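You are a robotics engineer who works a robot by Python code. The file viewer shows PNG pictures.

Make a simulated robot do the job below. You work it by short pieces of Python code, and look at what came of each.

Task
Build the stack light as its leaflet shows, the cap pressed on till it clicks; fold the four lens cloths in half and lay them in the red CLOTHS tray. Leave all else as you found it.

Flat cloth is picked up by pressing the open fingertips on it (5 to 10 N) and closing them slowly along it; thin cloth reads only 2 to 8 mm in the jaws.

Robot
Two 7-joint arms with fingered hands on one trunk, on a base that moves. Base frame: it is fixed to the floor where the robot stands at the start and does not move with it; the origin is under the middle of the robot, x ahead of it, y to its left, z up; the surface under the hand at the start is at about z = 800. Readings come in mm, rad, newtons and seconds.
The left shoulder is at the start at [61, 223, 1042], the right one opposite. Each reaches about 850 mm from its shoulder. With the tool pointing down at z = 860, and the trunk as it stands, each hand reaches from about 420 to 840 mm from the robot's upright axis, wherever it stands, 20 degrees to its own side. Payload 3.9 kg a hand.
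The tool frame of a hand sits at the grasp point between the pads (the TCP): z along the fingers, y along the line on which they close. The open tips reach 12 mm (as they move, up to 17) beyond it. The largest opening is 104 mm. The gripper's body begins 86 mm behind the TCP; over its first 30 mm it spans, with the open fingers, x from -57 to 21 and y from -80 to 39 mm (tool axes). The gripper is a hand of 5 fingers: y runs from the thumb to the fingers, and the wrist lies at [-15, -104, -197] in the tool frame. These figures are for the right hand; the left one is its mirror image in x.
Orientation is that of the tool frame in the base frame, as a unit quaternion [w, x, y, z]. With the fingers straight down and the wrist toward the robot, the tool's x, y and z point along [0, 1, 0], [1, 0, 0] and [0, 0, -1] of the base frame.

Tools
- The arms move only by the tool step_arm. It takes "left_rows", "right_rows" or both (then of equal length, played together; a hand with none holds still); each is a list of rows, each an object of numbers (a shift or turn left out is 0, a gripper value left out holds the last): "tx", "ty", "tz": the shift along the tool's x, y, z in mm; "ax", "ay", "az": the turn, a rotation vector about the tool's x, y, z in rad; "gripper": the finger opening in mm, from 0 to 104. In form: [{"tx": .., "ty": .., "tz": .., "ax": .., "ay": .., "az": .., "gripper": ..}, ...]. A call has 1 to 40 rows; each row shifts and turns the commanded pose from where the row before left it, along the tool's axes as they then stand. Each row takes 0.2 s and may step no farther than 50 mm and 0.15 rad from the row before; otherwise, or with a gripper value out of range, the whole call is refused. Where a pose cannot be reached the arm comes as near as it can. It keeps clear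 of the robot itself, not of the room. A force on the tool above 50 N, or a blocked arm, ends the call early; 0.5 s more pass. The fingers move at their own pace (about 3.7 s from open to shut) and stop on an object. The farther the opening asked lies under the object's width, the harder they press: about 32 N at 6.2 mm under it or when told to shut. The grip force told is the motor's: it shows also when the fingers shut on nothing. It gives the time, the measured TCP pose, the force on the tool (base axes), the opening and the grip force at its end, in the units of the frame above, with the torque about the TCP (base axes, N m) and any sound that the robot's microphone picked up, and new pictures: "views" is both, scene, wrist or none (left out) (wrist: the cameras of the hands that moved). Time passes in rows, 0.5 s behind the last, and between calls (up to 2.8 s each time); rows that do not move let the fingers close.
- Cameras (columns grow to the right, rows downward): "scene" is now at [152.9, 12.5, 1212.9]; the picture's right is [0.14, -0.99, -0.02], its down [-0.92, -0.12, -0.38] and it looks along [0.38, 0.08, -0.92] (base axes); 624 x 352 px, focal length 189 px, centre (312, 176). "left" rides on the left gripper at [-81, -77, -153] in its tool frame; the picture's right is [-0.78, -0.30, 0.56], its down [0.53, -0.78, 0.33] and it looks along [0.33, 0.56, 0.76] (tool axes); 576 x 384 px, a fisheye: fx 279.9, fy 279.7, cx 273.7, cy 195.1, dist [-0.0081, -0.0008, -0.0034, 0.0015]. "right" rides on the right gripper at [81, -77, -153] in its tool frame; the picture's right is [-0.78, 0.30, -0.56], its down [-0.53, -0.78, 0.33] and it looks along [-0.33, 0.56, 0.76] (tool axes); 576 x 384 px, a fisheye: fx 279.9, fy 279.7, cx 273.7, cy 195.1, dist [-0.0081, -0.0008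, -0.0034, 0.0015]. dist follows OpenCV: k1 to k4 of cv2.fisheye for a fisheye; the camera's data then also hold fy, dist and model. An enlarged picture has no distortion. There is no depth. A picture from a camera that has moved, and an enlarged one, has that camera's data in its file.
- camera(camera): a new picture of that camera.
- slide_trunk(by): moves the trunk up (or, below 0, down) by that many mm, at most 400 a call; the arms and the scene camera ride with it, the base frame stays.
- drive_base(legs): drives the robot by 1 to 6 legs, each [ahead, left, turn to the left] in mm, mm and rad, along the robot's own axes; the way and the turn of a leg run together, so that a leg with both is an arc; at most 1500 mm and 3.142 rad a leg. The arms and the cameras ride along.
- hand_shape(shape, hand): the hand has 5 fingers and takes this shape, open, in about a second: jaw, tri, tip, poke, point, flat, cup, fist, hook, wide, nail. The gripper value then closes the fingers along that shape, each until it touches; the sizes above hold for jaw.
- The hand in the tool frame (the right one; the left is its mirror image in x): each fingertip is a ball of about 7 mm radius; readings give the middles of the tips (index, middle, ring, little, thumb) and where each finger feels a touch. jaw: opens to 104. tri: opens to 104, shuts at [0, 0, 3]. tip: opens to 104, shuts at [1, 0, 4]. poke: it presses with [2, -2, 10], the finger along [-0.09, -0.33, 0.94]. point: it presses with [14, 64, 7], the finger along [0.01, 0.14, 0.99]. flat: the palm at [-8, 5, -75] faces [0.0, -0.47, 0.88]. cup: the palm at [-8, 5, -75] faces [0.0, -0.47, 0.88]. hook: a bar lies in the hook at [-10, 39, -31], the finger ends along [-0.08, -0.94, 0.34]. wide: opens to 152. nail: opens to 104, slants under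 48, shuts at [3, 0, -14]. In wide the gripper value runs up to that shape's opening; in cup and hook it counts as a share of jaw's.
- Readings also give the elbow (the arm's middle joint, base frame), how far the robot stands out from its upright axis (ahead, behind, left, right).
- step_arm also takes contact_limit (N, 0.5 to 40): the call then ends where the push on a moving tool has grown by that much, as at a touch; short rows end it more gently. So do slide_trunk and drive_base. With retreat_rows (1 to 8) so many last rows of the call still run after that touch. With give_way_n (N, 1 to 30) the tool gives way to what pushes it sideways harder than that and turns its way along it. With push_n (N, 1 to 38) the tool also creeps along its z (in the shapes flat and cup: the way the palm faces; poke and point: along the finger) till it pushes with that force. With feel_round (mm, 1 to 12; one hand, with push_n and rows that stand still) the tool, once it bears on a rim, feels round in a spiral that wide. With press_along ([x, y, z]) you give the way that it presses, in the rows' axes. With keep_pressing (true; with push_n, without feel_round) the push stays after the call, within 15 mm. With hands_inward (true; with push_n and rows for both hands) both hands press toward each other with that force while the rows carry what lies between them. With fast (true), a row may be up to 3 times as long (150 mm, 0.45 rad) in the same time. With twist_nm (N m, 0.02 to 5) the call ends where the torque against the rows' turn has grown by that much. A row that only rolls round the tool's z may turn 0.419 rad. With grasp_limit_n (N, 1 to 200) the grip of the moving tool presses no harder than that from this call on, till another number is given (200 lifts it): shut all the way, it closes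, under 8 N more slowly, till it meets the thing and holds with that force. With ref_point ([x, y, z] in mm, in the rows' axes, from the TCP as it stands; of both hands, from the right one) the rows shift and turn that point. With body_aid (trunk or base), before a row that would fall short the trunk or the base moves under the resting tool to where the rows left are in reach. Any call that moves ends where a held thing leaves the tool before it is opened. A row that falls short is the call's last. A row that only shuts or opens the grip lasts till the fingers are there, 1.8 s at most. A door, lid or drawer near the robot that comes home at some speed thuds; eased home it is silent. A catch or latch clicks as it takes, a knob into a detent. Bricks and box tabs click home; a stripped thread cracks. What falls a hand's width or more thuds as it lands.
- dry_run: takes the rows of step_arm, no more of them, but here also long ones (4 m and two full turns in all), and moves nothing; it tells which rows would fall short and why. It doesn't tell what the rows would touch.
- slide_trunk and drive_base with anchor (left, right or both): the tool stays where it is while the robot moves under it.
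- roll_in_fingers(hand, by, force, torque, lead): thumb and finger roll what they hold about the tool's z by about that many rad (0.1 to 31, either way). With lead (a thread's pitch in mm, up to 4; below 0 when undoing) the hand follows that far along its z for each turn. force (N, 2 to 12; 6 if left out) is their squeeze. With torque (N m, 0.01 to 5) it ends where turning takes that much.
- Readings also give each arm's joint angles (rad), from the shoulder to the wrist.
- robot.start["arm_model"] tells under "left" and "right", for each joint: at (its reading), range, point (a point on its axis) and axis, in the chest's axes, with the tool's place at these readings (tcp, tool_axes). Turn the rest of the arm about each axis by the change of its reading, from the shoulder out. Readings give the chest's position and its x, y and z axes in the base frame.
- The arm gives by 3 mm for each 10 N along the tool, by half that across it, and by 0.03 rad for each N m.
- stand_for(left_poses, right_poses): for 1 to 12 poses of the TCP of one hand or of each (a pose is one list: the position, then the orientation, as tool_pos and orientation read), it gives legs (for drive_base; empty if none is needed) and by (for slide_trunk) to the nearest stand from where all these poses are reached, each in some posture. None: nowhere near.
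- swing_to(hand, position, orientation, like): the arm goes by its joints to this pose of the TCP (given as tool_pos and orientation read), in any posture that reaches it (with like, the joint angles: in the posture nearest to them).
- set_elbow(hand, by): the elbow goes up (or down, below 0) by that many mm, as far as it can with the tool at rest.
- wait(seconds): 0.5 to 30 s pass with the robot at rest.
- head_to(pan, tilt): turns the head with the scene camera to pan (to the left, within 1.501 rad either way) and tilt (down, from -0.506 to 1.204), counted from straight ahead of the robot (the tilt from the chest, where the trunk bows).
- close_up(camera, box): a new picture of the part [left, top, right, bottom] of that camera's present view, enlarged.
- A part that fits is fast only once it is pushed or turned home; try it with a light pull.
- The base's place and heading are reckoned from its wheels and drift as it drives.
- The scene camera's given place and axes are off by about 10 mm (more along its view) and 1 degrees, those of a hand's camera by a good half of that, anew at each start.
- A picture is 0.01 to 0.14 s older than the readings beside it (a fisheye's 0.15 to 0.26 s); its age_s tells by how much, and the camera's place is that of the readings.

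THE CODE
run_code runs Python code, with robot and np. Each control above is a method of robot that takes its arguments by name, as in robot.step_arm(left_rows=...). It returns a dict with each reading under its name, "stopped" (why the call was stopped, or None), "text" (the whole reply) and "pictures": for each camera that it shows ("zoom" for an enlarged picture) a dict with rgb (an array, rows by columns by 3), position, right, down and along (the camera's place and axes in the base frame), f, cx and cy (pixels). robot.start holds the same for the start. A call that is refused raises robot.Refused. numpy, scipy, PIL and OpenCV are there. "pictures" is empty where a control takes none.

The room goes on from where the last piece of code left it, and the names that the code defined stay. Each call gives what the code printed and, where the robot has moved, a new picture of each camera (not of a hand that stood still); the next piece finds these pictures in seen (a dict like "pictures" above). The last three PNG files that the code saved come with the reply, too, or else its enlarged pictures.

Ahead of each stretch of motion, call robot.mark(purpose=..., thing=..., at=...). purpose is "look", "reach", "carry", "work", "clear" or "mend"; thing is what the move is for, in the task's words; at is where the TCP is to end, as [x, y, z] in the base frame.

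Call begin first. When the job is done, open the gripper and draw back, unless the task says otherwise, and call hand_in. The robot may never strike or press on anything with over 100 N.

Request:
begin()

```text
The code runs in /workdir/runs/start0.
clock: 0.0
left_tool_pos: [420.3, 278.9, 1003.9]
left_orientation: [0.0, 0.707, 0.707, -0.001]
left_wrist_force: [0.0, 0.0, 0.0]
left_torque: [0.0, 0.0, 0.0]
left_grip_width: 103.7
left_finger_force: 0.0
left_shape: jaw
left_fingertips: [[-6.6, 58.5, 2.5], [10.8, 59.4, 4.2], [27.1, 60.6, 0.2], [43.7, 56.5, -19.5], [-0.6, -58.8, 1.8]]
left_joint angles: [1.789, 1.229, -0.969, 2.253, 1.435, -1.709, 0.955]
left_elbow: [186.0, 526.0, 1058.0]
right_tool_pos: [529.7, -59.0, 915.4]
right_orientation: [-0.001, 0.707, 0.707, -0.002]
right_wrist_force: [0.0, 0.0, 0.0]
right_torque: [0.0, 0.0, 0.0]
right_grip_width: 103.7
right_finger_force: 0.0
right_shape: jaw
right_fingertips: [[5.8, 58.4, 2.6], [-11.1, 59.0, 4.1], [-27.8, 58.5, -0.1], [-43.3, 56.7, -18.8], [-0.3, -58.9, 2.7]]
right_joint angles: [1.717, 0.492, -1.297, 1.904, 0.988, -1.682, 1.295]
right_elbow: [359.0, -361.0, 1037.0]
trunk travel left (down, up): [-167.0, 224.0]
robot x, y, heading: [-2.5, 0.2, 0.002]
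stands out: [610.0, 430.0, 600.0, 430.0]
chest position: [23.7, 1.2, 1048.1]
chest axes: [[0.9836, -0.0002, -0.1805], [0.0, 1.0, -0.0011], [0.1805, 0.0011, 0.9836]]
head pan, tilt: [0.143, 0.997]
at 0 s; pictures: scene, right, left
```

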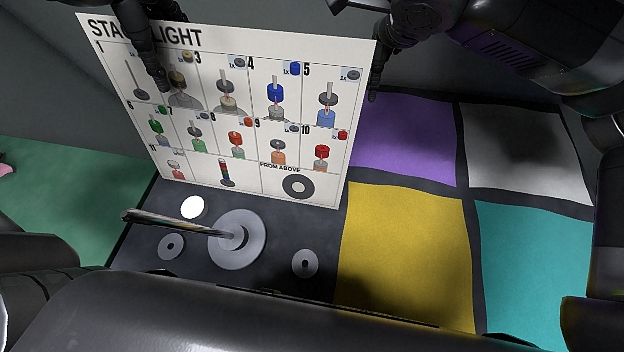

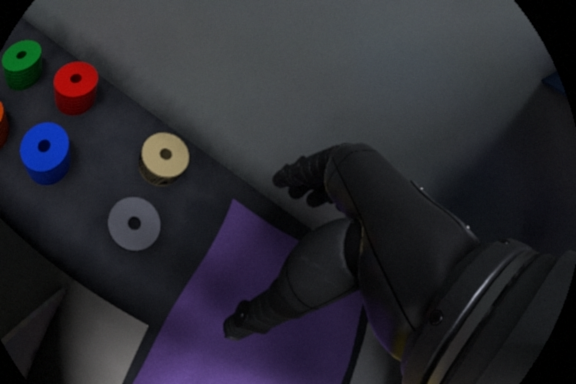

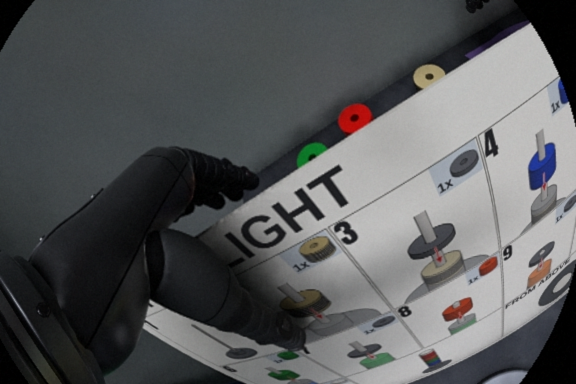

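```python
import cv2, numpy as np
from PIL import Image
print(robot.start.keys())
print(robot.start['pictures']['scene'].keys())
for k,v in robot.start['pictures'].items():
    print(k,{a:b for a,b in v.items() if a!='rgb'})
print(robot.start['arm_model'])
r=robot.close_up(camera='scene',box=[70,0,230,110])
r=robot.close_up(camera='scene',box=[220,30,380,140])
r=robot.close_up(camera='scene',box=[130,100,350,220])
```

```text
dict_keys(['stopped', 'text', 'clock', 'left_tool_pos', 'left_orientation', 'left_wrist_force', 'left_torque', 'left_grip_width', 'left_finger_force', 'left_shape', 'left_fingertips', 'left_joint angles', 'left_elbow', 'right_tool_pos', 'right_orientation', 'right_wrist_force', 'right_torque', 'right_grip_width', 'right_finger_force', 'right_shape', 'right_fingertips', 'right_joint angles', 'right_elbow', 'trunk travel left (down, up)', 'robot x, y, heading', 'stands out', 'chest position', 'chest axes', 'head pan, tilt', 'pictures', 'arm_model'])
dict_keys(['position', 'right', 'down', 'along', 'f', 'cx', 'cy', 'age_s', 'rgb'])
scene {'position': array([ 152.9,   12.5, 1212.9]), 'right': array([ 0.1396, -0.9899, -0.0245]), 'down': array([-0.9153, -0.1195, -0.3846]), 'along': array([ 0.3777,  0.0761, -0.9228]), 'f': 188.7, 'cx': 312.0, 'cy': 176.0, 'age_s': 0.119}
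right {'position': array([ 453.7,   22.5, 1068.5]), 'right': array([ 0.2966, -0.7763,  0.5562]), 'down': array([-0.7776, -0.5345, -0.3313]), 'along': array([ 0.5545, -0.3342, -0.7622]), 'f': 279.9, 'cx': 273.7, 'cy': 195.1, 'fy': 279.7, 'dist': array([-0.0081, -0.0008, -0.0034,  0.0015]), 'model': 'fisheye', 'age_s': 0.194}
left {'position': array([ 344. ,  197.3, 1156.9]), 'right': array([-0.2959, -0.7764, -0.5564]), 'down': array([-0.7773,  0.5343, -0.3322]), 'along': array([ 0.5552,  0.3343, -0.7616]), 'f': 279.9, 'cx': 273.7, 'cy': 195.1, 'fy': 279.7, 'dist': array([-0.0081, -0.0008, -0.0034,  0.0015]), 'model': 'fisheye', 'age_s': 0.179}
{'left': {'at': [1.78879, 1.22889, -0.96901, 2.25287, 1.43396, -1.70833, 0.95504], 'range': [[-1.15192, 2.96706], [-0.40143, 2.56563], [-2.56563, 2.56563], [0.03491, 2.51327], [-2.86234, 2.86234], [-2.00713, 2.00713], [-3.00197, 3.00197]], 'point': [[38.0, 152.4, 0.5], [38.0, 221.9, 0.6], [70.1, 314.5, 7.9], [157.8, 525.0, 39.3], [198.6, 457.8, 99.2], [257.5, 291.5, 204.8], [298.0, 291.5, 167.6]], 'axis': [[0.0002, -1.0, -0.0011], [-0.218, -0.0011, 0.976], [-0.327, -0.9421, -0.0741], [0.7003, -0.1889, -0.6884], [-0.2865, 0.8089, -0.5134], [-0.5523, -0.5773, -0.6015], [-0.7362, -0.0008, 0.6767]], 'slides': [False, False, False, False, False, False, False], 'tcp': [395.9, 276.7, 29.7], 'tool_axes': [[-0.0003, 1.0, 0.0008], [0.9835, 0.0002, 0.1807], [0.1807, 0.0008, -0.9835]]}, 'right': {'at': [1.71705, 0.49148, -1.29608, 1.9045, 0.98821, -1.68302, 1.29591], 'range': [[-1.15192, 2.96706], [-0.40143, 2.56563], [-2.56563, 2.56563], [0.03491, 2.51327], [-2.86234, 2.86234], [-2.00713, 2.00713], [-3.00197, 3.00197]], 'point': [[38.1, -154.7, 0.2], [38.1, -224.2, 0.1], [123.8, -270.6, 12.9], [331.9, -361.9, 49.3], [360.9, -272.7, 80.6], [381.6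, -76.1, 137.2], [422.1, -76.1, 99.9]], 'axis': [[0.0002, -1.0, -0.0011], [0.1476, 0.0011, -0.9891], [0.872, -0.472, 0.1296], [-0.2686, -0.2402, 0.9328], [0.101, 0.956, 0.2753], [0.6521, -0.2726, 0.7075], [0.7354, 0.0003, -0.6777]], 'slides': [False, False, False, False, False, False, False], 'tcp': [519.8, -61.0, -38.1], 'tool_axes': [[0.0006, 1.0, 0.001], [0.9838, -0.0007, 0.1795], [0.1795, 0.0009, -0.9838]]}}
at 0 s; pictures: 002_zoom.png, 003_zoom.png, 004_zoom.png
```

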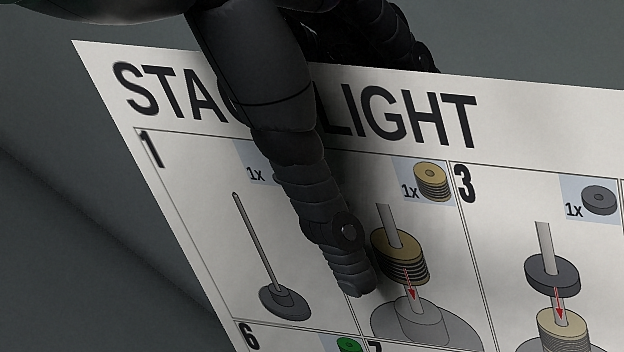

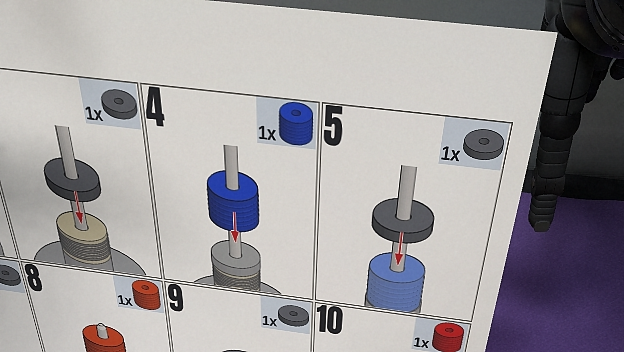

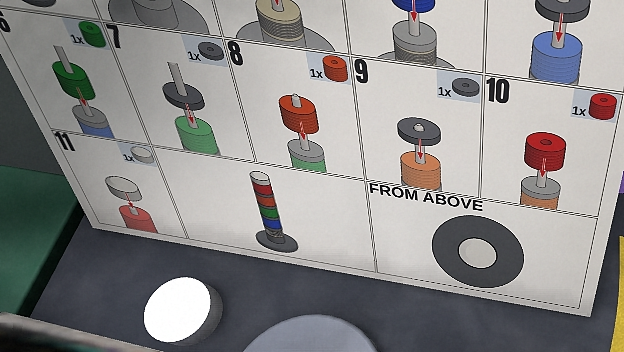

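```python
r=robot.close_up(camera='scene',box=[140,140,250,202])
r=robot.close_up(camera='scene',box=[110,180,340,310])
r=robot.close_up(camera='right',box=[0,20,240,270])
```

```text
at 0 s; pictures: 005_zoom.png, 006_zoom.png, 007_zoom.png
```

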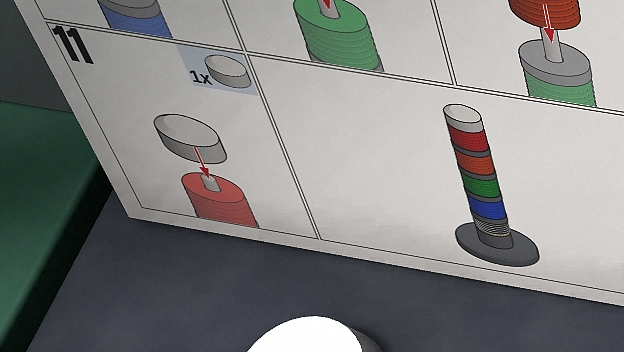

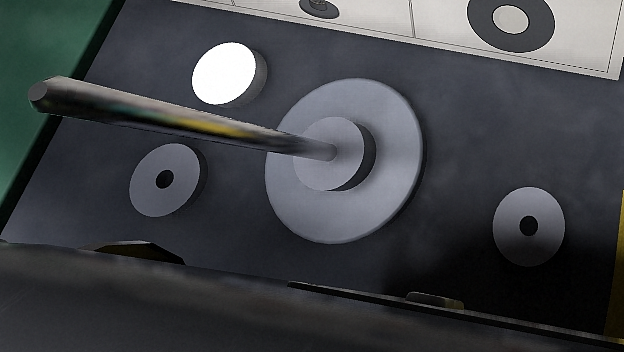

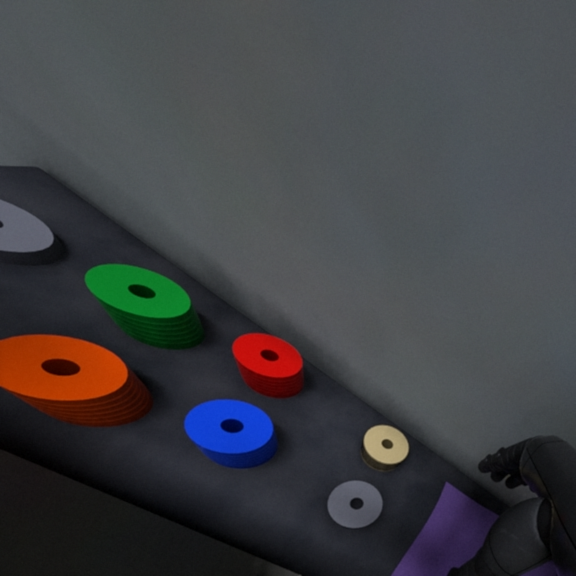

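```python
from scipy.spatial.transform import Rotation as Rot
def ray(p,u,v):
    x=(u-p['cx'])/p['f']; y=(v-p['cy'])/p.get('fy',p['f'])
    if p.get('model')=='fisheye':
        pt=cv2.fisheye.undistortPoints(np.array([[[u,v]]],float),np.array([[p['f'],0,p['cx']],[0,p['fy'],p['cy']],[0,0,1]]),np.array(p['dist'],float))[0,0]
        x,y=pt
    d=np.array(p['along'])+x*np.array(p['right'])+y*np.array(p['down'])
    return np.array(p['position'],float),d/np.linalg.norm(d)
def onz(p,u,v,z):
    o,d=ray(p,u,v); return o+d*(z-o[2])/d[2]
def proj(p,P):
    P=np.atleast_2d(np.array(P,float))-p['position']
    c=np.stack([P@p['right'],P@p['down'],P@p['along']],1)
    if p.get('model')=='fisheye':
        r=np.hypot(c[:,0],c[:,1]); th=np.arctan2(r,c[:,2]); k=p['dist']
        td=th*(1+k[0]*th**2+k[1]*th**4+k[2]*th**6+k[3]*th**8)
        return np.stack([p['cx']+p['f']*td*c[:,0]/r,p['cy']+p['fy']*td*c[:,1]/r],1)
    return np.stack([p['cx']+p['f']*c[:,0]/c[:,2],p['cy']+p.get('fy',p['f'])*c[:,1]/c[:,2]],1)
def tri(rays):
    A=np.zeros((3,3));b=np.zeros(3)
    for o,d in rays:
        M=np.eye(3)-np.outer(d,d);A+=M;b+=M@o
    P=np.linalg.solve(A,b)
    return P,[np.linalg.norm(np.cross(P-o,d)) for o,d in rays]
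def save(p,name,s=1):
    im=Image.fromarray(p['rgb'] if isinstance(p,dict) else p)
    if s!=1: im=im.resize((int(im.width*s),int(im.height*s)),Image.LANCZOS)
    im.save(name)
S0=robot.start['pictures']
s=S0['scene']
for n,uv in dict(base=(237,239),cap=(192,207),sp1=(171,246),sp2=(304,263),leafL=(160,178),leafR=(338,210),tabL=(108,268),purpleTL=(384,90),whiteTR=(562,108),yelTL=(349,181),yelTR=(463,197),yelBR=(474,335),tealTR=(594,207)).items():
    print(n,onz(s,*uv,800).round())
robot.mark(purpose='look',thing='room and red CLOTHS tray',at=[530,-59,915])
r=robot.head_to(pan=-1.1,tilt=0.6); H1=r['pictures']['scene']; save(H1,'h1.png',1.5)
r=robot.head_to(pan=1.2,tilt=0.6); H2=r['pictures']['scene']; save(H2,'h2.png',1.5)
```

```text
base [159. 183. 800.]
cap [212. 304. 800.]
sp1 [127. 317. 800.]
sp2 [134.  36. 800.]
leafL [269. 410. 800.]
leafR [249. -21. 800.]
tabL [ 69. 427. 800.]
purpleTL [ 616. -122.  800.]
whiteTR [ 604. -590.  800.]
yelTL [321. -41. 800.]
yelTR [ 315. -293.  800.]
yelBR [  64. -272.  800.]
tealTR [ 329. -562.  800.]
at 4 s; pictures: scene, h1.png, h2.png
```

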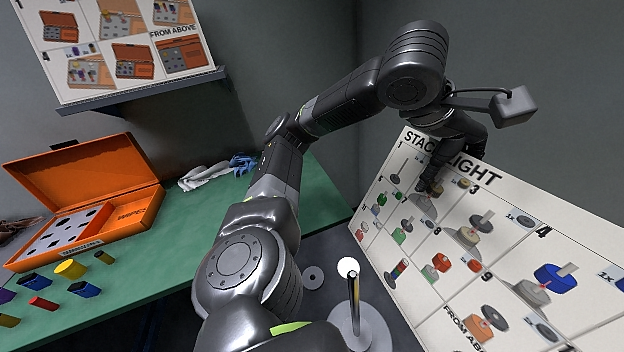

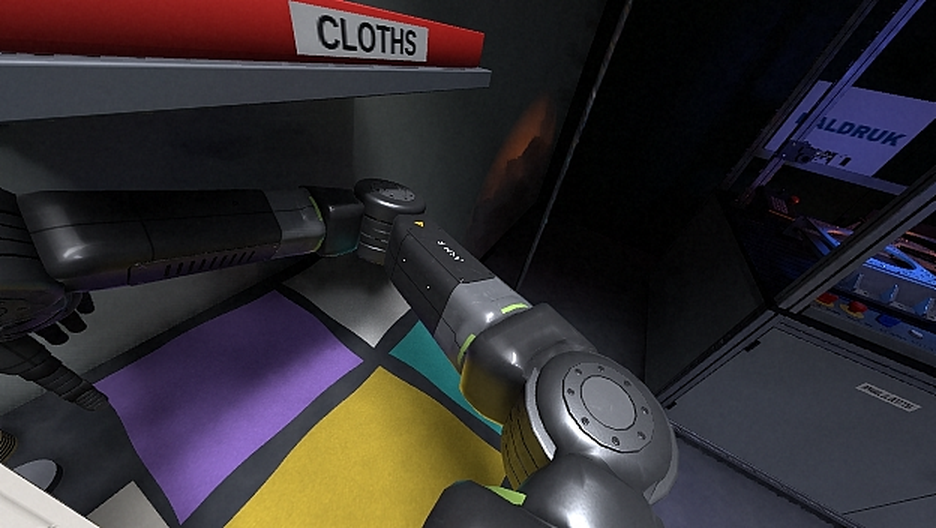

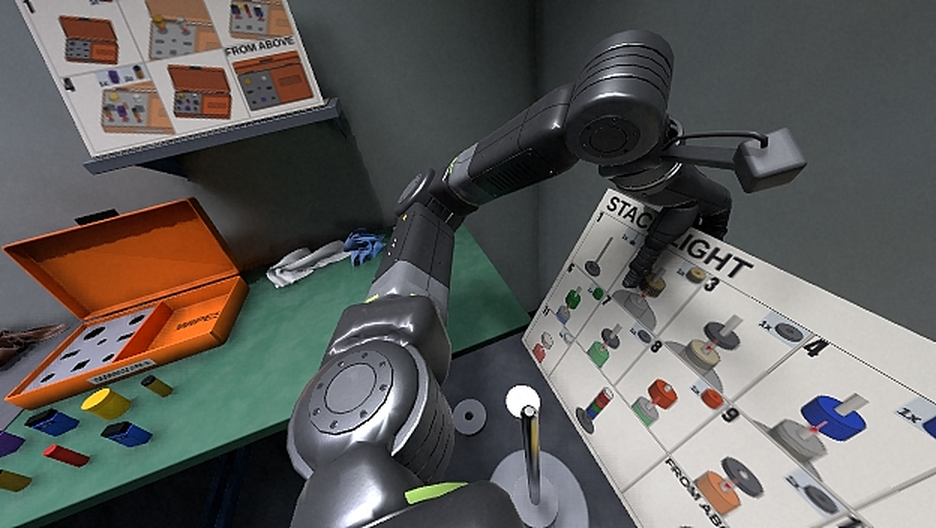

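```python
r=robot.head_to(pan=-0.55,tilt=0.1); H3=r['pictures']['scene']; save(H3,'h3.png',1.5)
r=robot.head_to(pan=-0.75,tilt=1.1); H4=r['pictures']['scene']; save(H4,'h4.png',1.5)
for H in (H1,H2,H3,H4): print({a:b for a,b in H.items() if a!='rgb'})
```

```text
{'position': array([ 128.3,  -88.5, 1254.1]), 'right': array([-0.8766, -0.4534,  0.1613]), 'down': array([-0.4007,  0.502 , -0.7664]), 'along': array([ 0.2665, -0.7364, -0.6218]), 'f': 188.7, 'cx': 312.0, 'cy': 176.0, 'age_s': 0.114}
{'position': array([ 119. ,   95.6, 1255.6]), 'right': array([ 0.9175, -0.3606, -0.1679]), 'down': array([-0.349 , -0.5271, -0.7748]), 'along': array([ 0.1909,  0.7695, -0.6095]), 'f': 188.7, 'cx': 312.0, 'cy': 176.0, 'age_s': 0.108}
{'position': array([ 182.8,  -54.3, 1298.1]), 'right': array([-0.5122, -0.8536,  0.0949]), 'down': array([-0.2626,  0.0505, -0.9636]), 'along': array([ 0.8177, -0.5185, -0.25  ]), 'f': 188.7, 'cx': 312.0, 'cy': 176.0, 'age_s': 0.109}
{'position': array([ 125.7,  -46.2, 1210.1]), 'right': array([-0.6696, -0.7324,  0.1236]), 'down': array([-0.7241,  0.6066, -0.3283]), 'along': array([ 0.1654, -0.3093, -0.9365]), 'f': 188.7, 'cx': 312.0, 'cy': 176.0, 'age_s': 0.11}
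at 8 s; pictures: scene, h3.png, h4.png
```

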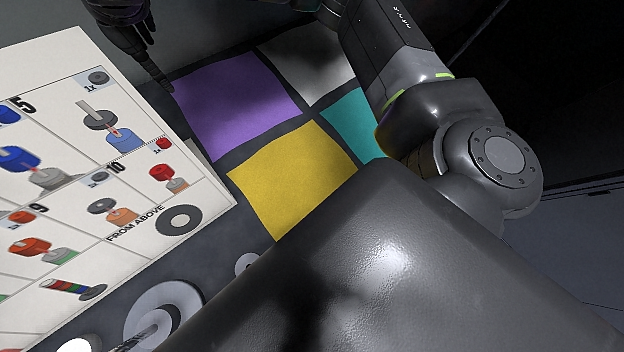

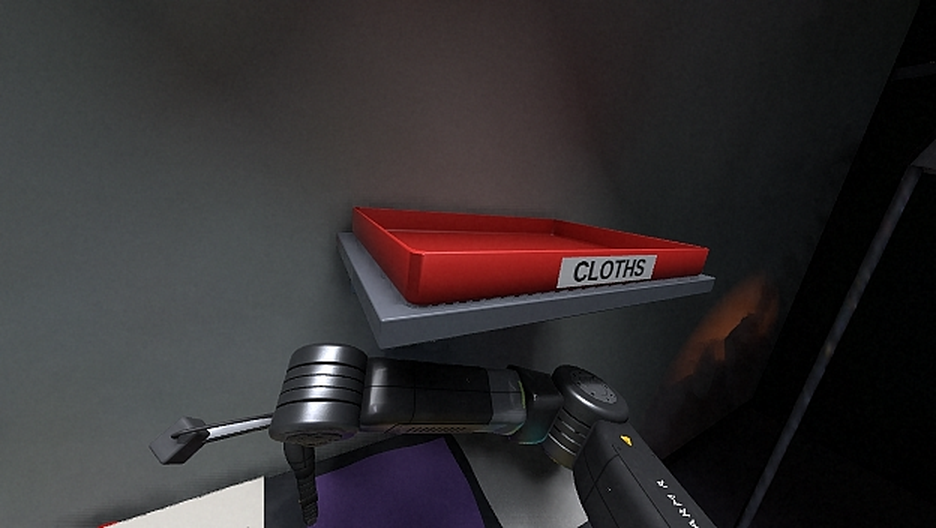

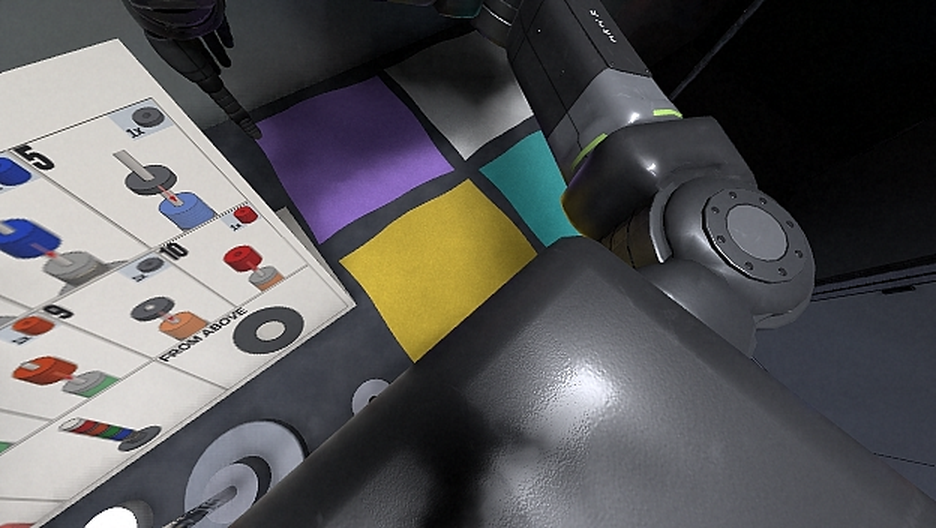

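```python
def T(name,*obs):
    P,e=tri([ray(p,*uv) for p,uv in obs]); print(name,P.round(),np.round(e,1)); return P
f=lambda u,v:((u+.5)/1.5-.5,(v+.5)/1.5-.5)
R0=S0['right'];L0=S0['left']
T('trayNR',(H3,f(708,248)),(H1,f(484,33)))
T('shelfNRtop',(H3,f(715,277)),(H1,f(491,70)))
T('shelfNRbot',(H3,f(713,291)),(H1,f(490,86)))
T('labelBL',(H3,f(556,288)),(H1,f(297,53)))
T('labelBR',(H3,f(652,279)),(H1,f(428,60)))
T('leafBR',(s,(338,210)),(H4,f(356,308)))
T('leafTR',(s,(376,40)),(H4,f(120,39)),(H3,f(264,477)))
T('leafTL',(s,(76,13)),(H2,f(609,188)))
T('leafBL',(s,(160,178)),(H2,f(521,340)))
T('poletop',(s,(125,215)),(H2,f(531,411)))
T('cap',(s,(192,207)),(H2,f(522,400)))
T('sp1',(s,(171,246)),(H2,f(469,416)))
T('purple far left',(R0,(234,199)),(H1,f(92,384)))
T('yellow far left',(s,(349,181)),(H4,f(339,260)))
T('yellow far right',(s,(463,197)),(H4,f(470,179)),(H1,f(381,366)))
T('purple near right',(s,(456,186)),(H4,f(453,172)),(H1,f(363,361)))
T('purple far right',(s,(452,102)),(H4,f(378,76)),(H1,f(275,291)),(H3,f(442,438)))
T('buzzer',(R0,(166,154)),(L0,(429,76)))
T('red',(R0,(76,78)),(L0,(355,118)))
T('green',(R0,(21,54)),(L0,(313,156)))
for n,uv,z in (('blue',(44,145),835),('sp3',(134,222),812)):
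    print(n,onz(R0,*uv,z).round())
```

```text
trayNR [ 331. -520. 1257.] [2.3 2.3]
shelfNRtop [ 320. -539. 1219.] [2.2 2.2]
shelfNRbot [ 317. -540. 1200.] [2.3 2.3]
labelBL [ 341. -250. 1224.] [1.7 1.7]
labelBR [ 330. -392. 1225.] [2.6 2.6]
leafBR [242. -19. 833.] [0.2 0.2]
leafTR [ 404.  -26. 1063.] [2.  0.7 2.6]
leafTL [ 413.  386. 1065.] [1.3 1.3]
leafBL [257. 377. 832.] [3.4 3.4]
poletop [ 160.  174. 1060.] [1. 1.]
cap [206. 289. 821.] [2.5 2.5]
sp1 [125. 307. 812.] [3.1 3.1]
purple far left [616. -54. 801.] [4.9 4.9]
yellow far left [314. -39. 821.] [1.8 1.8]
yellow far right [ 309. -282.  813.] [1.2 3.1 2. ]
purple near right [ 336. -272.  813.] [2.4 3.5 4.6]
purple far right [ 580. -294.  814.] [3.1 4.4 1.9 8.4]
buzzer [598.  40. 830.] [2.6 2.6]
red [611. 173. 830.] [2.8 2.8]
green [595. 257. 831.] [3.9 3.9]
blue [528. 140. 835.]
sp3 [526.  31. 812.]
at 8 s; pictures: none, as the robot has not moved
```

```python
Z={}
def cu(cam,box,name=None):
    p=robot.close_up(camera=cam,box=[int(b) for b in box])['pictures']['zoom']
    if name: Z[name]=p
    return p
p=cu('right',[95,115,215,265],'r0a'); print({a:b for a,b in p.items() if a!='rgb'},p['rgb'].shape)
p=cu('right',[0,30,120,200],'r0b')
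p=cu('right',[0,190,220,384],'r0c')
```

```text
{'position': array([ 454. ,   22.5, 1068.4]), 'right': array([ 0.2972, -0.7758,  0.5567]), 'down': array([-0.7779, -0.5347, -0.3299]), 'along': array([ 0.5537, -0.3349, -0.7624]), 'f': 890.8, 'cx': 727.0, 'cy': 308.5, 'age_s': 0.185} (576, 576, 3)
at 8 s; pictures: 014_zoom.png, 015_zoom.png, 016_zoom.png
```

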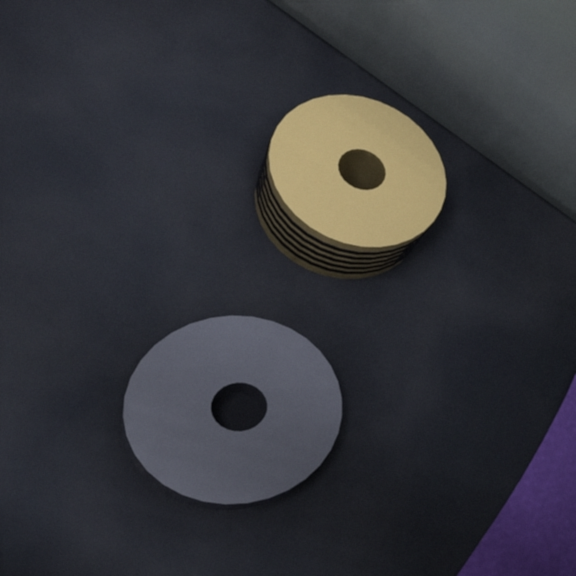

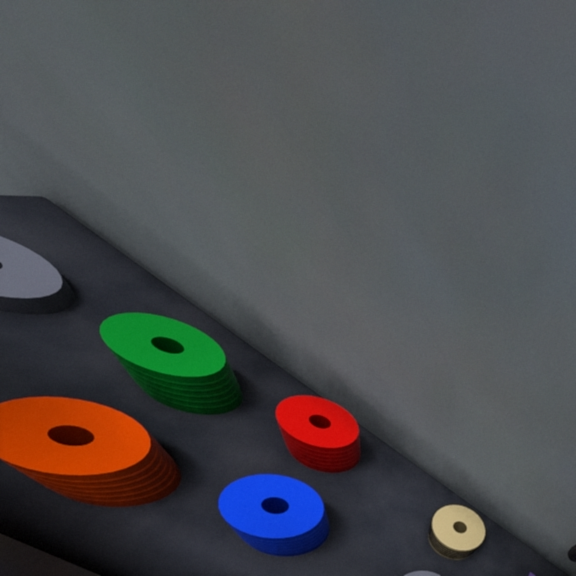

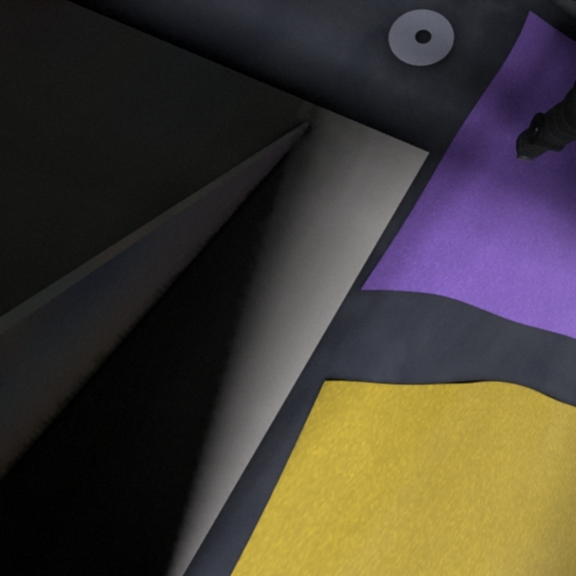

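```python
a,b,c=Z['r0a'],Z['r0b'],seen.get('zoom') if False else Z['r0c']
for n,p,uv,z in (('foot corner',c,(430,153),803),('gusset end',c,(310,125),803),('foot back edge',c,(65,0),803),('foot side',c,(183,575),803),
  ('purple FL',c,(530,11),801),('purple NL',c,(361,290),801),('yellow FL',c,(325,380),801),
  ('wall1',a,(270,0),800),('wall2',a,(575,222),800),('tablecorner',b,(43,197),800),('tableleft',b,(0,196),800),
  ('buz',a,(362,169),830),('buzL',a,(267,160),830),('buzR',a,(446,185),830),('buzholeL',a,(338,168),830),('buzholeR',a,(386,171),830),
  ('sp3',a,(239,406),812),('sp3L',a,(123,408),812),('sp3R',a,(342,408),812),('sp3holeL',a,(211,406),812),('sp3holeR',a,(267,406),812),
  ('green',b,(167,345),832),('red',b,(320,421),832),('blue',b,(275,505),832),('orange',b,(71,435),832),('sp4',b,(-12,264),812)):
    print(n,onz(p,*uv,z).round(1))
p=cu('left',[285,55,455,175],'l0a')
p=cu('left',[230,270,350,380],'l0b')
p=cu('scene',[150,0,330,110],'s4a')
```

```text
foot corner [447.8 -25.6 803. ]
gusset end [439.1  56.1 803. ]
foot back edge [455.6 191.5 803. ]
foot side [274.1 -18.5 803. ]
purple FL [611.7 -50.1 801. ]
purple NL [366.3 -28.9 801. ]
yellow FL [328.9 -35.1 801. ]
wall1 [646.8  93.9 800. ]
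wall2 [642.1 -26.5 800. ]
tablecorner [655.7 395.8 800. ]
tableleft [635.5 396.5 800. ]
buz [594.6  39.4 830. ]
buzL [581.   59.6 830. ]
buzR [605.7  18.2 830. ]
buzholeL [590.7  44.6 830. ]
buzholeR [598.4  34.  830. ]
sp3 [525.   29.8 812. ]
sp3L [511.8  51.1 812. ]
sp3R [537.4   7.9 812. ]
sp3holeL [521.8  35.3 812. ]
sp3holeR [528.4  24.2 812. ]
green [589.3 252.4 832. ]
red [606.1 170.7 832. ]
blue [528.8 141.1 832. ]
orange [509.9 222.8 832. ]
sp4 [581.5 339.  812. ]
at 8 s; pictures: 017_zoom.png, 018_zoom.png, 019_zoom.png
```

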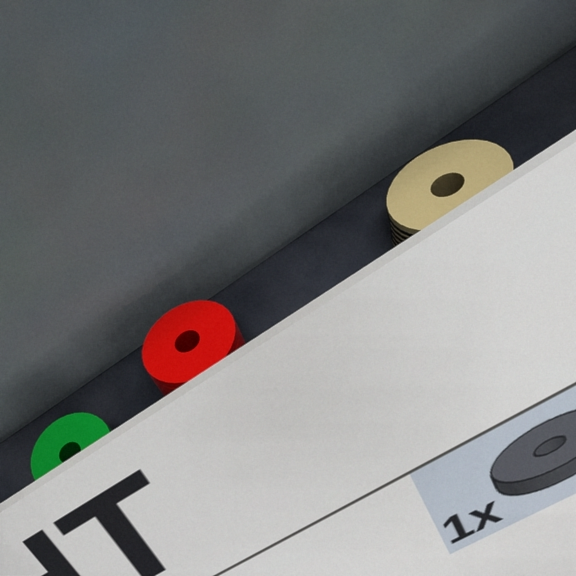

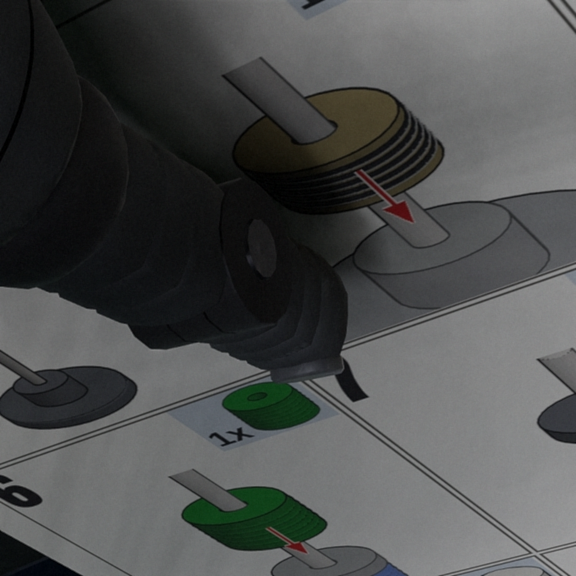

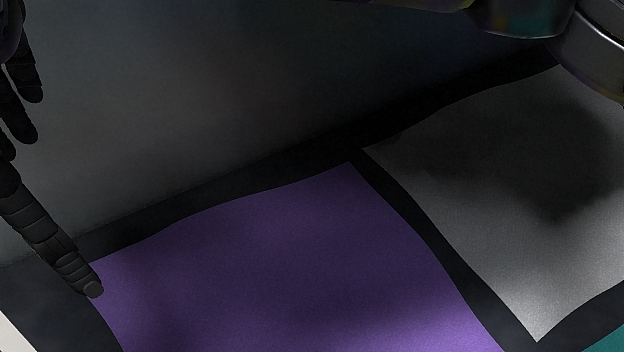

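```python
AM=robot.start['arm_model']
ST=dict(robot.start)
def upd(r):
    global ST
    for k,v in r.items():
        if k not in('pictures','text'): ST[k]=v
    return r
def chest(st=None):
    st=st or ST
    return np.array(st['chest position'],float),np.array(st['chest axes'],float).T
def rodr(a,t):
    K=np.array([[0,-a[2],a[1]],[a[2],0,-a[0]],[-a[1],a[0],0]]);return np.eye(3)+np.sin(t)*K+(1-np.cos(t))*K@K
MA={h:dict(at=np.array(AM[h]['at']),pt=np.array(AM[h]['point']),ax=np.array([np.array(a)/np.linalg.norm(a) for a in AM[h]['axis']]),tcp=np.array(AM[h]['tcp']),R=Rot.from_matrix(np.array(AM[h]['tool_axes']).T).as_matrix(),rng=np.array(AM[h]['range'])) for h in AM}
def fk(h,q,ch=None):
    m=MA[h]; t,R=ch if ch is not None else chest()
    pts=[];axs=[]
    for i in range(7):
        p=R@m['pt'][i]+t; a=R@m['ax'][i]; pts.append(p);axs.append(a)
        Ri=rodr(a,q[i]-m['at'][i]); R=Ri@R; t=Ri@(t-p)+p
    return R@m['tcp']+t,R@m['R'],np.array(pts),np.array(axs)
def q2R(q): return Rot.from_quat([q[1],q[2],q[3],q[0]]).as_matrix()
def R2q(R):
    q=Rot.from_matrix(R).as_quat(); return [float(q[3]),float(q[0]),float(q[1]),float(q[2])]
def pose(h,st=None):
    st=st or ST
    return np.array(st[h+'_tool_pos'],float),q2R(st[h+'_orientation'])
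D0=np.array([[0,1,0],[1,0,0],[0,0,-1]],float).T
def ori(h,yaw=0,tilt=0,pitch=0):
    # yaw about base z; tilt>0: little finger side down; pitch>0: fingers point forward (away from thumb side)
    sg=1 if h=='right' else -1
    return rodr([0,0,1],np.radians(yaw))@D0@rodr([1,0,0],-np.radians(pitch))@rodr([0,1,0],sg*np.radians(tilt))
for h in('left','right'):
    P,R,pts,_=fk(h,ST[h+'_joint angles']); print(h,P.round(1),pts.round(0).tolist()); print(((pts[5]-P)@R).round(1))
def draw_sph(img,p,C,r,sc,col=(0,255,0)):
    d=np.array(C)-p['position']
    if d@p['along']<r*1.1: return
    n=d/np.linalg.norm(d); u=np.cross(n,[0,0,1.]);u/=np.linalg.norm(u);v=np.cross(n,u)
    L=np.linalg.norm(d); rr=r*L/np.sqrt(max(L*L-r*r,1))
    ring=[np.array(C)+rr*(np.cos(t)*u+np.sin(t)*v) for t in np.linspace(0,6.283,40)]
    uv=(proj(p,ring)+.5)*sc-.5; cv2.polylines(img,[uv.astype(np.int32)],True,col,1)
for H,h,nm in((H2,'left','o1.png'),(H3,'right','o2.png')):
    img=cv2.resize(H['rgb'],None,fx=2,fy=2,interpolation=cv2.INTER_CUBIC); img=(255*(img/255.)**0.7).astype(np.uint8)
    P,R,pts,_=fk(h,ST[h+'_joint angles']); sg=1 if h=='right' else -1
    for C,r_ in((pts[3],50),(pts[5],50),(pts[4],40),((pts[4]+pts[5])/2,40),(pts[6],40),(P+R@[81*sg,-77,-153],20),((pts[2]+pts[3])/2,45)):
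        draw_sph(img,H,C,r_,2)
    for t in ST[h+'_fingertips']: draw_sph(img,H,P+R@t,7,2,(255,0,0))
    save(img,nm)
print(robot.dry_run(right_rows=[dict(tz=20)])['text'])
```

```text
left [ 418.2  277.9 1005.5] [[61.0, 154.0, 1042.0], [61.0, 223.0, 1042.0], [94.0, 316.0, 1043.0], [186.0, 526.0, 1058.0], [237.0, 459.0, 1109.0], [314.0, 293.0, 1203.0], [347.0, 293.0, 1159.0]]
[  15.  -104.5 -197.2]
right [528.3 -60.2 916.6] [[61.0, -154.0, 1042.0], [61.0, -223.0, 1042.0], [148.0, -269.0, 1039.0], [359.0, -361.0, 1037.0], [393.0, -272.0, 1062.0], [424.0, -75.0, 1114.0], [457.0, -75.0, 1070.0]]
[ -15.  -104.5 -197.3]
every row is in reach
right fingertips at the last pose, as now bent (base frame): [[587.0, -54.0, 893.0], [588.0, -71.0, 892.0], [588.0, -88.0, 896.0], [586.0, -103.0, 915.0], [470.0, -60.0, 895.0]]
at 8 s; pictures: scene, o1.png, o2.png
```

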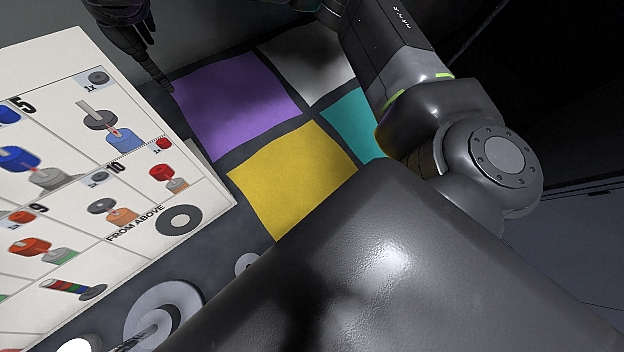

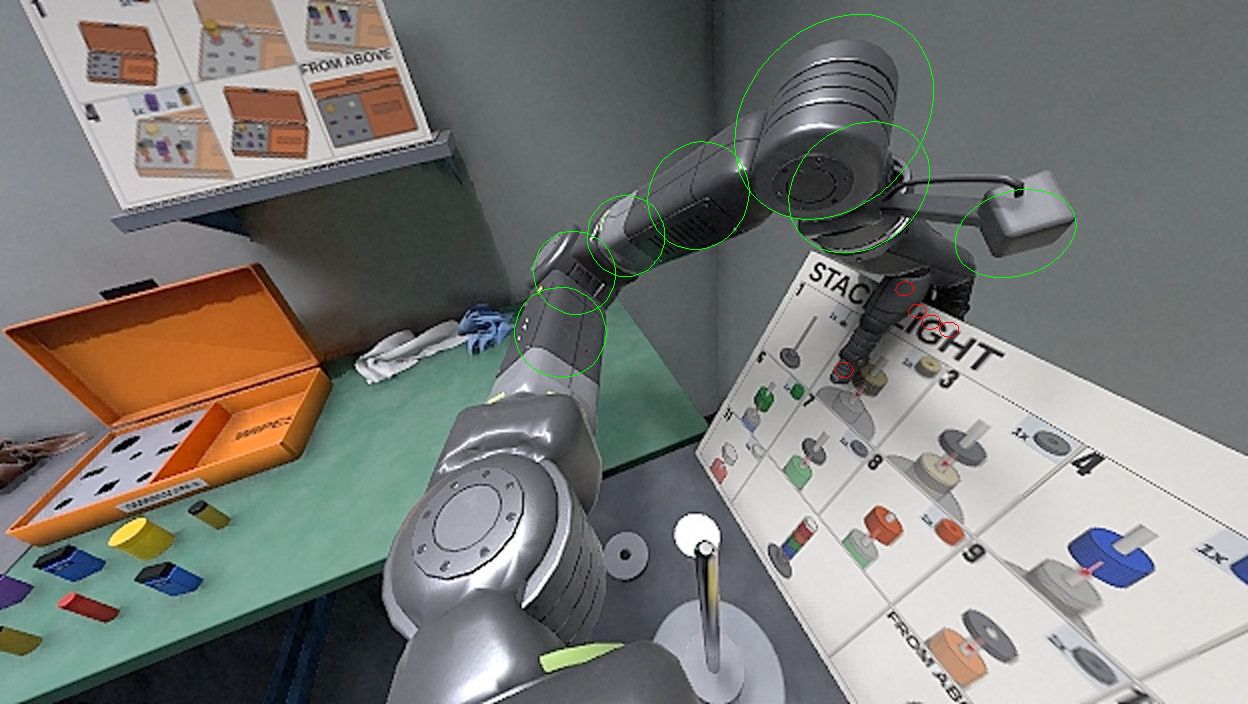

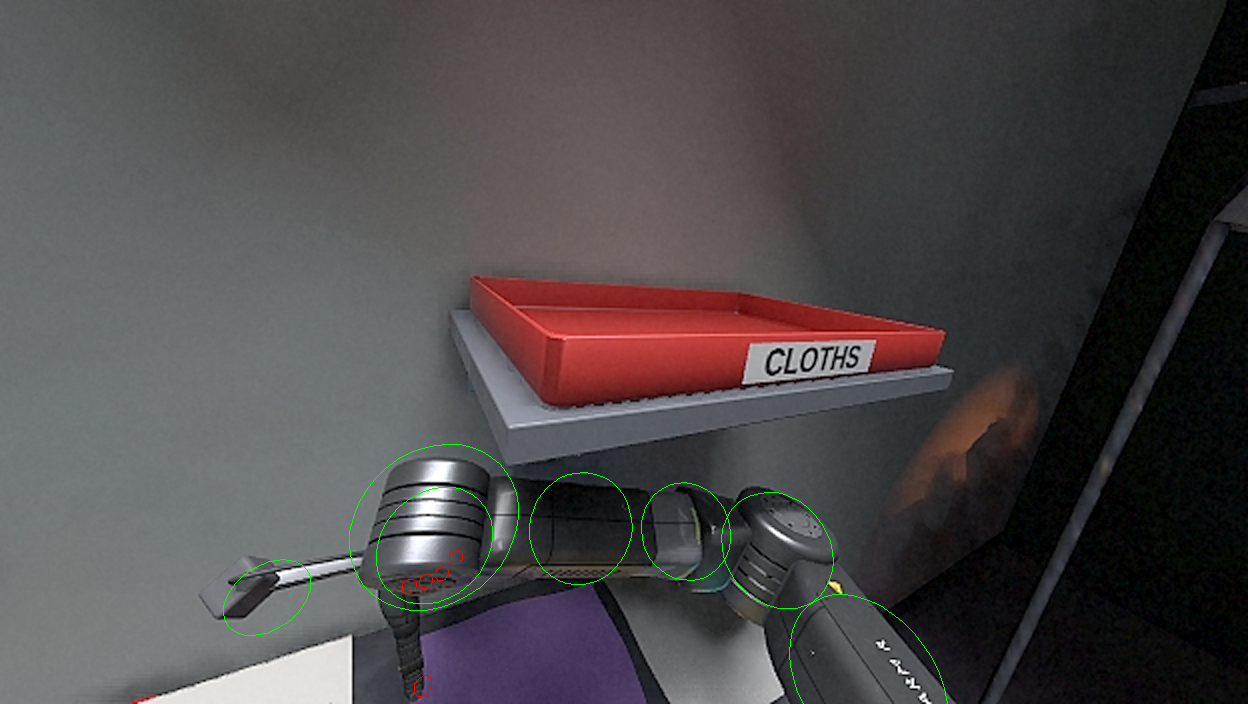

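```python
g=lambda u,v:((u+.5)/2-.5,(v+.5)/2-.5)
def onx(p,u,v,x):
    o,d=ray(p,u,v); return o+d*(x-o[0])/d[0]
for n,uv in (('shelf FL top',(450,310)),('tray FL',(471,277)),('tray FR',(740,293))):
    print(n,onx(H3,*g(*uv),648).round())
for n,uv in (('shelf NL top',(509,427)),('shelf NR top',(953,369))):
    print(n,onz(H3,*g(*uv),1219).round(),onz(H3,*g(*uv),1205).round())
for n,uv in (('tray NL',(553,336)),('tray NR',(944,331)),('tray FL',(471,277)),('tray FR',(740,293))):
    print(n,onz(H3,*g(*uv),1257).round(),onz(H3,*g(*uv),1245).round())
for n,uv in (('green edge1',(0,668)),('green edge2',(390,545)),('green edge3',(610,470)),('green corner',(707,432))):
    print(n,onz(H2,*g(*uv),800).round())
for n,uv in (('green edge',(156,171)),('green edge',(106,266))):
    print(n,onz(s,*uv,800).round())
```

```text
shelf FL top [ 648. -110. 1219.]
tray FL [ 648. -133. 1257.]
tray FR [ 648. -576. 1252.]
shelf NL top [ 338.  -96. 1219.] [ 366. -103. 1205.]
shelf NR top [ 319. -530. 1219.] [ 343. -614. 1205.]
tray NL [ 351. -120. 1257.] [ 401. -139. 1245.]
tray NR [ 326. -500. 1257.] [ 367. -630. 1245.]
tray FL [ 645. -132. 1257.] [ 780. -155. 1245.]
tray FR [ 601. -523. 1257.] [ 723. -660. 1245.]
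green edge1 [-634.  526.  800.]
green edge2 [-163.  462.  800.]
green edge3 [144. 430. 800.]
green corner [298. 422. 800.]
green edge [285. 428. 800.]
green edge [ 72. 433. 800.]
at 8 s; pictures: none, as the robot has not moved
```

```python
robot.mark(purpose='reach',thing='buzzer (beige ring of the stack light)',at=[595,39,818])
r=upd(robot.hand_shape(shape='tri',hand='right')); print(r['text'])
p=cu('right',[200,110,440,350],'rtri')
p=cu('scene',[80,0,200,100],'stri')
```

```text
clock: 9.1
left_tool_pos: [420.4, 278.8, 1003.6]
left_orientation: [0.0, 0.707, 0.707, -0.001]
left_wrist_force: [0.1, 0.0, 0.0]
left_torque: [-0.01, 0.01, 0.0]
left_grip_width: 103.7
left_finger_force: 0.1
left_shape: jaw
left_fingertips: [[-6.6, 58.5, 2.5], [10.8, 59.4, 4.2], [27.1, 60.6, 0.2], [43.7, 56.5, -19.5], [-0.6, -58.8, 1.8]]
left_joint angles: [1.787, 1.229, -0.969, 2.251, 1.435, -1.707, 0.955]
left_elbow: [186.0, 526.0, 1058.0]
right_tool_pos: [529.8, -59.2, 915.4]
right_orientation: [-0.001, 0.708, 0.706, -0.002]
right_wrist_force: [0.0, 0.2, 0.2]
right_torque: [-0.03, 0.02, -0.01]
right_grip_width: 102.1
right_finger_force: 0.1
right_shape: tri
right_fingertips: [[9.1, 57.8, 2.7], [-8.7, 59.5, 4.4], [-25.0, -7.6, -51.3], [-37.2, -9.4, -54.5], [-0.3, -58.9, 2.7]]
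right_joint angles: [1.717, 0.49, -1.297, 1.904, 0.99, -1.684, 1.295]
right_elbow: [359.0, -361.0, 1037.0]
trunk travel left (down, up): [-167.0, 224.0]
robot x, y, heading: [-2.5, 0.2, 0.002]
stands out: [610.0, 430.0, 600.0, 430.0]
chest position: [23.7, 1.1, 1048.1]
chest axes: [[0.9836, -0.0002, -0.1804], [0.0, 1.0, -0.0011], [0.1804, 0.0011, 0.9836]]
head pan, tilt: [-0.749, 1.101]
at 9 s; pictures: scene, 023_zoom.png, 024_zoom.png
```

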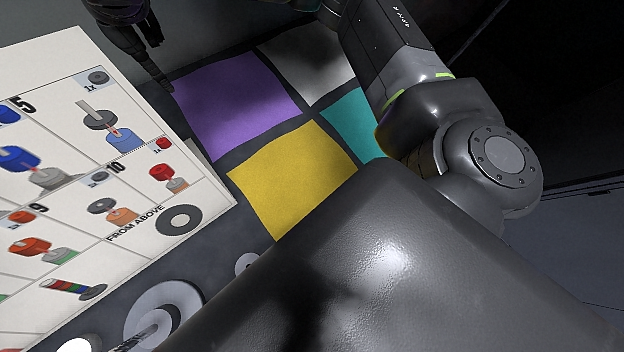

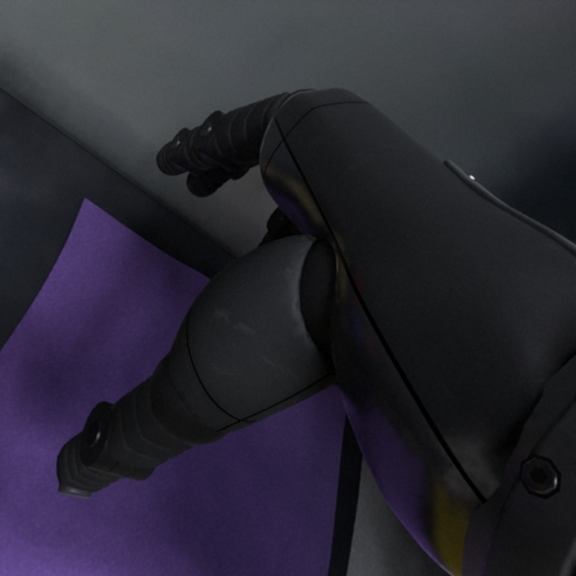

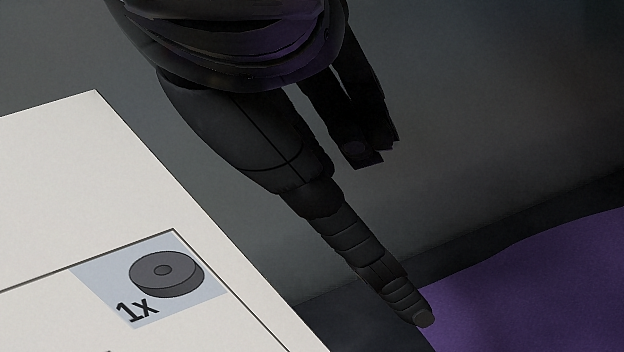

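```python
def rodv(a,t):
    a=np.asarray(a,float);t=np.asarray(t,float)
    K=np.array([[0,-a[2],a[1]],[a[2],0,-a[0]],[-a[1],a[0],0]])
    return np.eye(3)+np.sin(t)[...,None,None]*K+(1-np.cos(t))[...,None,None]*(K@K)
def pk1(a,u,v):
    u=u-(u@a)[...,None]*a; v=v-(v@a)[...,None]*a
    return np.arctan2(np.cross(u,v)@a,(u*v).sum(-1))
def dav(R,a1,a2,a3,sgn):
    Ra=R@a3; d=Ra@a1
    A=a1@a3-(a1@a2)*(a2@a3); B=a1@np.cross(a2,a3); C=d-(a1@a2)*(a2@a3)
    t2=np.arctan2(B,A)+sgn*np.arccos(np.clip(C/np.hypot(A,B),-1,1))
    R2=rodv(a2,t2); t1=pk1(a1,R2@a3,Ra)
    R3=np.swapaxes(rodv(a1,t1)@R2,-1,-2)@R
    t3=pk1(a3,np.broadcast_to(a2,Ra.shape),R3@a2)
    return np.stack([t1,t2,t3],-1)
wrap=lambda x:(x+np.pi)%(2*np.pi)-np.pi
for h,m in MA.items():
    g4=np.linspace(m['rng'][3,0],m['rng'][3,1],400)
    W=rodv(m['ax'][3],g4-m['at'][3])@(m['pt'][5]-m['pt'][3])+m['pt'][3]
    dd=np.linalg.norm(W-m['pt'][1],axis=1); i0=dd.argmax(); m['g4']=g4[i0:];m['d4']=dd[i0:]
    m['wt']=(m['pt'][5]-m['tcp'])@m['R']
    print(h,dd.max(),dd.min(),g4[i0])
SW=np.radians(np.arange(-180,180,5.))
def ik_all(h,P,R,ch=None,sw=SW):
    "returns q (n,7), elbow (n,3), swivel, limit margin; swivel 0 = elbow down, + = outward"
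    m=MA[h]; t,C=ch if ch is not None else chest()
    Rc=C.T@R; Wc=C.T@(P+R@m['wt']-t); S=m['pt'][1]; d=np.linalg.norm(Wc-S)
    if d>m['d4'][0]-1 or d<m['d4'][-1]: return None
    q4=np.interp(d,m['d4'][::-1],m['g4'][::-1]); R4=rodr(m['ax'][3],q4-m['at'][3])
    W0=R4@(m['pt'][5]-m['pt'][3])+m['pt'][3]-S; E0=m['pt'][3]-S
    e1=W0/np.linalg.norm(W0); e2=E0-(E0@e1)*e1; e2/=np.linalg.norm(e2); F0=np.stack([e1,e2,np.cross(e1,e2)],1)
    n=(Wc-S)/d; dn=C.T@np.array([0,0,-1.]); dn=dn-(dn@n)*n; dn/=np.linalg.norm(dn)
    sg=1 if h=='left' else -1
    F1=np.stack([n,dn,np.cross(n,dn)],1)
    Rs=rodv(n,sg*sw)@(F1@F0.T)
    E=(Rs@E0+S)@C.T+t
    Rw=np.swapaxes(Rs@R4,-1,-2)@(Rc@m['R'].T)
    mid=m['rng'].mean(1); out=[]
    for s1 in(1,-1):
        a=dav(Rs,*m['ax'][:3],s1)
        for s2 in(1,-1):
            b=dav(Rw,*m['ax'][4:],s2)
            q=np.concatenate([a+m['at'][:3],np.full((len(sw),1),q4),b+m['at'][4:]],1)
            q=mid+wrap(q-mid)
            mg=np.minimum(q-m['rng'][:,0],m['rng'][:,1]-q).min(1)
            out.append((q,mg,np.full(len(sw),2*(s1<0)+(s2<0))))
    q=np.concatenate([o[0] for o in out]);mg=np.concatenate([o[1] for o in out]);br=np.concatenate([o[2] for o in out])
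    return dict(q=q,mg=mg,E=np.tile(E,(4,1)),sw=np.tile(sw,4),br=br,S=C@S+t,W=P+R@m['wt'])
def swivel(h,q,ch=None):
    _,_,p,_=fk(h,q,ch); n=p[5]-p[1]; n/=np.linalg.norm(n)
    return (1 if h=='left' else -1)*float(pk1(n,np.array([0,0,-1.]),p[3]-p[1]))
for h in MA:
    q=np.array(ST[h+'_joint angles']);P,R,_,_=fk(h,q); k=ik_all(h,P,R,sw=np.array([swivel(h,q)]))
    print(h,np.degrees(swivel(h,q)),k['q'].round(2),k['mg'].round(2))
def draw_cyl(img,p,c,r,z0,z1,sc=1,col=(0,255,0),hole=None):
    t=np.linspace(0,6.2832,60)
    for z,rr in [(z0,r),(z1,r)]+([(z1,hole)] if hole else []):
        uv=(proj(p,np.stack([c[0]+rr*np.cos(t),c[1]+rr*np.sin(t),np.full(60,z)],1))+.5)*sc-.5
        cv2.polylines(img,[(uv*16).astype(np.int32)],True,col,1,cv2.LINE_AA,4)
def bright(p,sc=2,gm=.6):
    img=cv2.resize(p['rgb'],None,fx=sc,fy=sc,interpolation=cv2.INTER_CUBIC); return (255*(img/255.)**gm).astype(np.uint8)
img=bright(Z['r0b'])
for uv,hh,rr in(((167,345),32,24),((320,421),32,24),((275,505),32,24),((71,435),32,24),((-12,264),12,25),((460,526),30,24)):
    c_=onz(Z['r0b'],*uv,800+hh); draw_cyl(img,Z['r0b'],c_,rr,800,800+hh,2,hole=6.5)
save(img[350:],'o1.png')
img=bright(Z['r0a'])
for uv,hh,rr in(((362,169),30,24),((239,406),12,25)):
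    c_=onz(Z['r0a'],*uv,800+hh); draw_cyl(img,Z['r0a'],c_,rr,800,800+hh,2,hole=6.5)
save(img,'o2.png')
o,d=ray(Z['r0c'],0,330); print('gusset',o+d*(56-o[1])/d[1])
save(bright(R0,2,.45),'o3.png')
```

```text
left 631.2780687285579 233.93934663204368 0.12808142857142857
right 631.2912985864384 233.91310557865353 0.12808142857142857
left 70.5416170102667 [[-1.35  1.91  2.17  2.25 -1.71  1.71 -2.19]
 [-1.35  1.91  2.17  2.25  1.44 -1.71  0.95]
 [ 1.79  1.23 -0.97  2.25 -1.71  1.71 -2.19]
 [ 1.79  1.23 -0.97  2.25  1.44 -1.71  0.95]] [-0.2  -0.2   0.26  0.26]
right 79.3683941975034 [[-1.42  2.65  1.84  1.9  -2.15  1.68 -1.85]
 [-1.42  2.65  1.84  1.9   0.99 -1.68  1.29]
 [ 1.72  0.49 -1.3   1.9  -2.15  1.68 -1.85]
 [ 1.72  0.49 -1.3   1.9   0.99 -1.68  1.29]] [-0.27 -0.27  0.32  0.32]
gusset [403.05656218  56.         951.84437213]
at 9 s; pictures: o1.png, o2.png, o3.png
```

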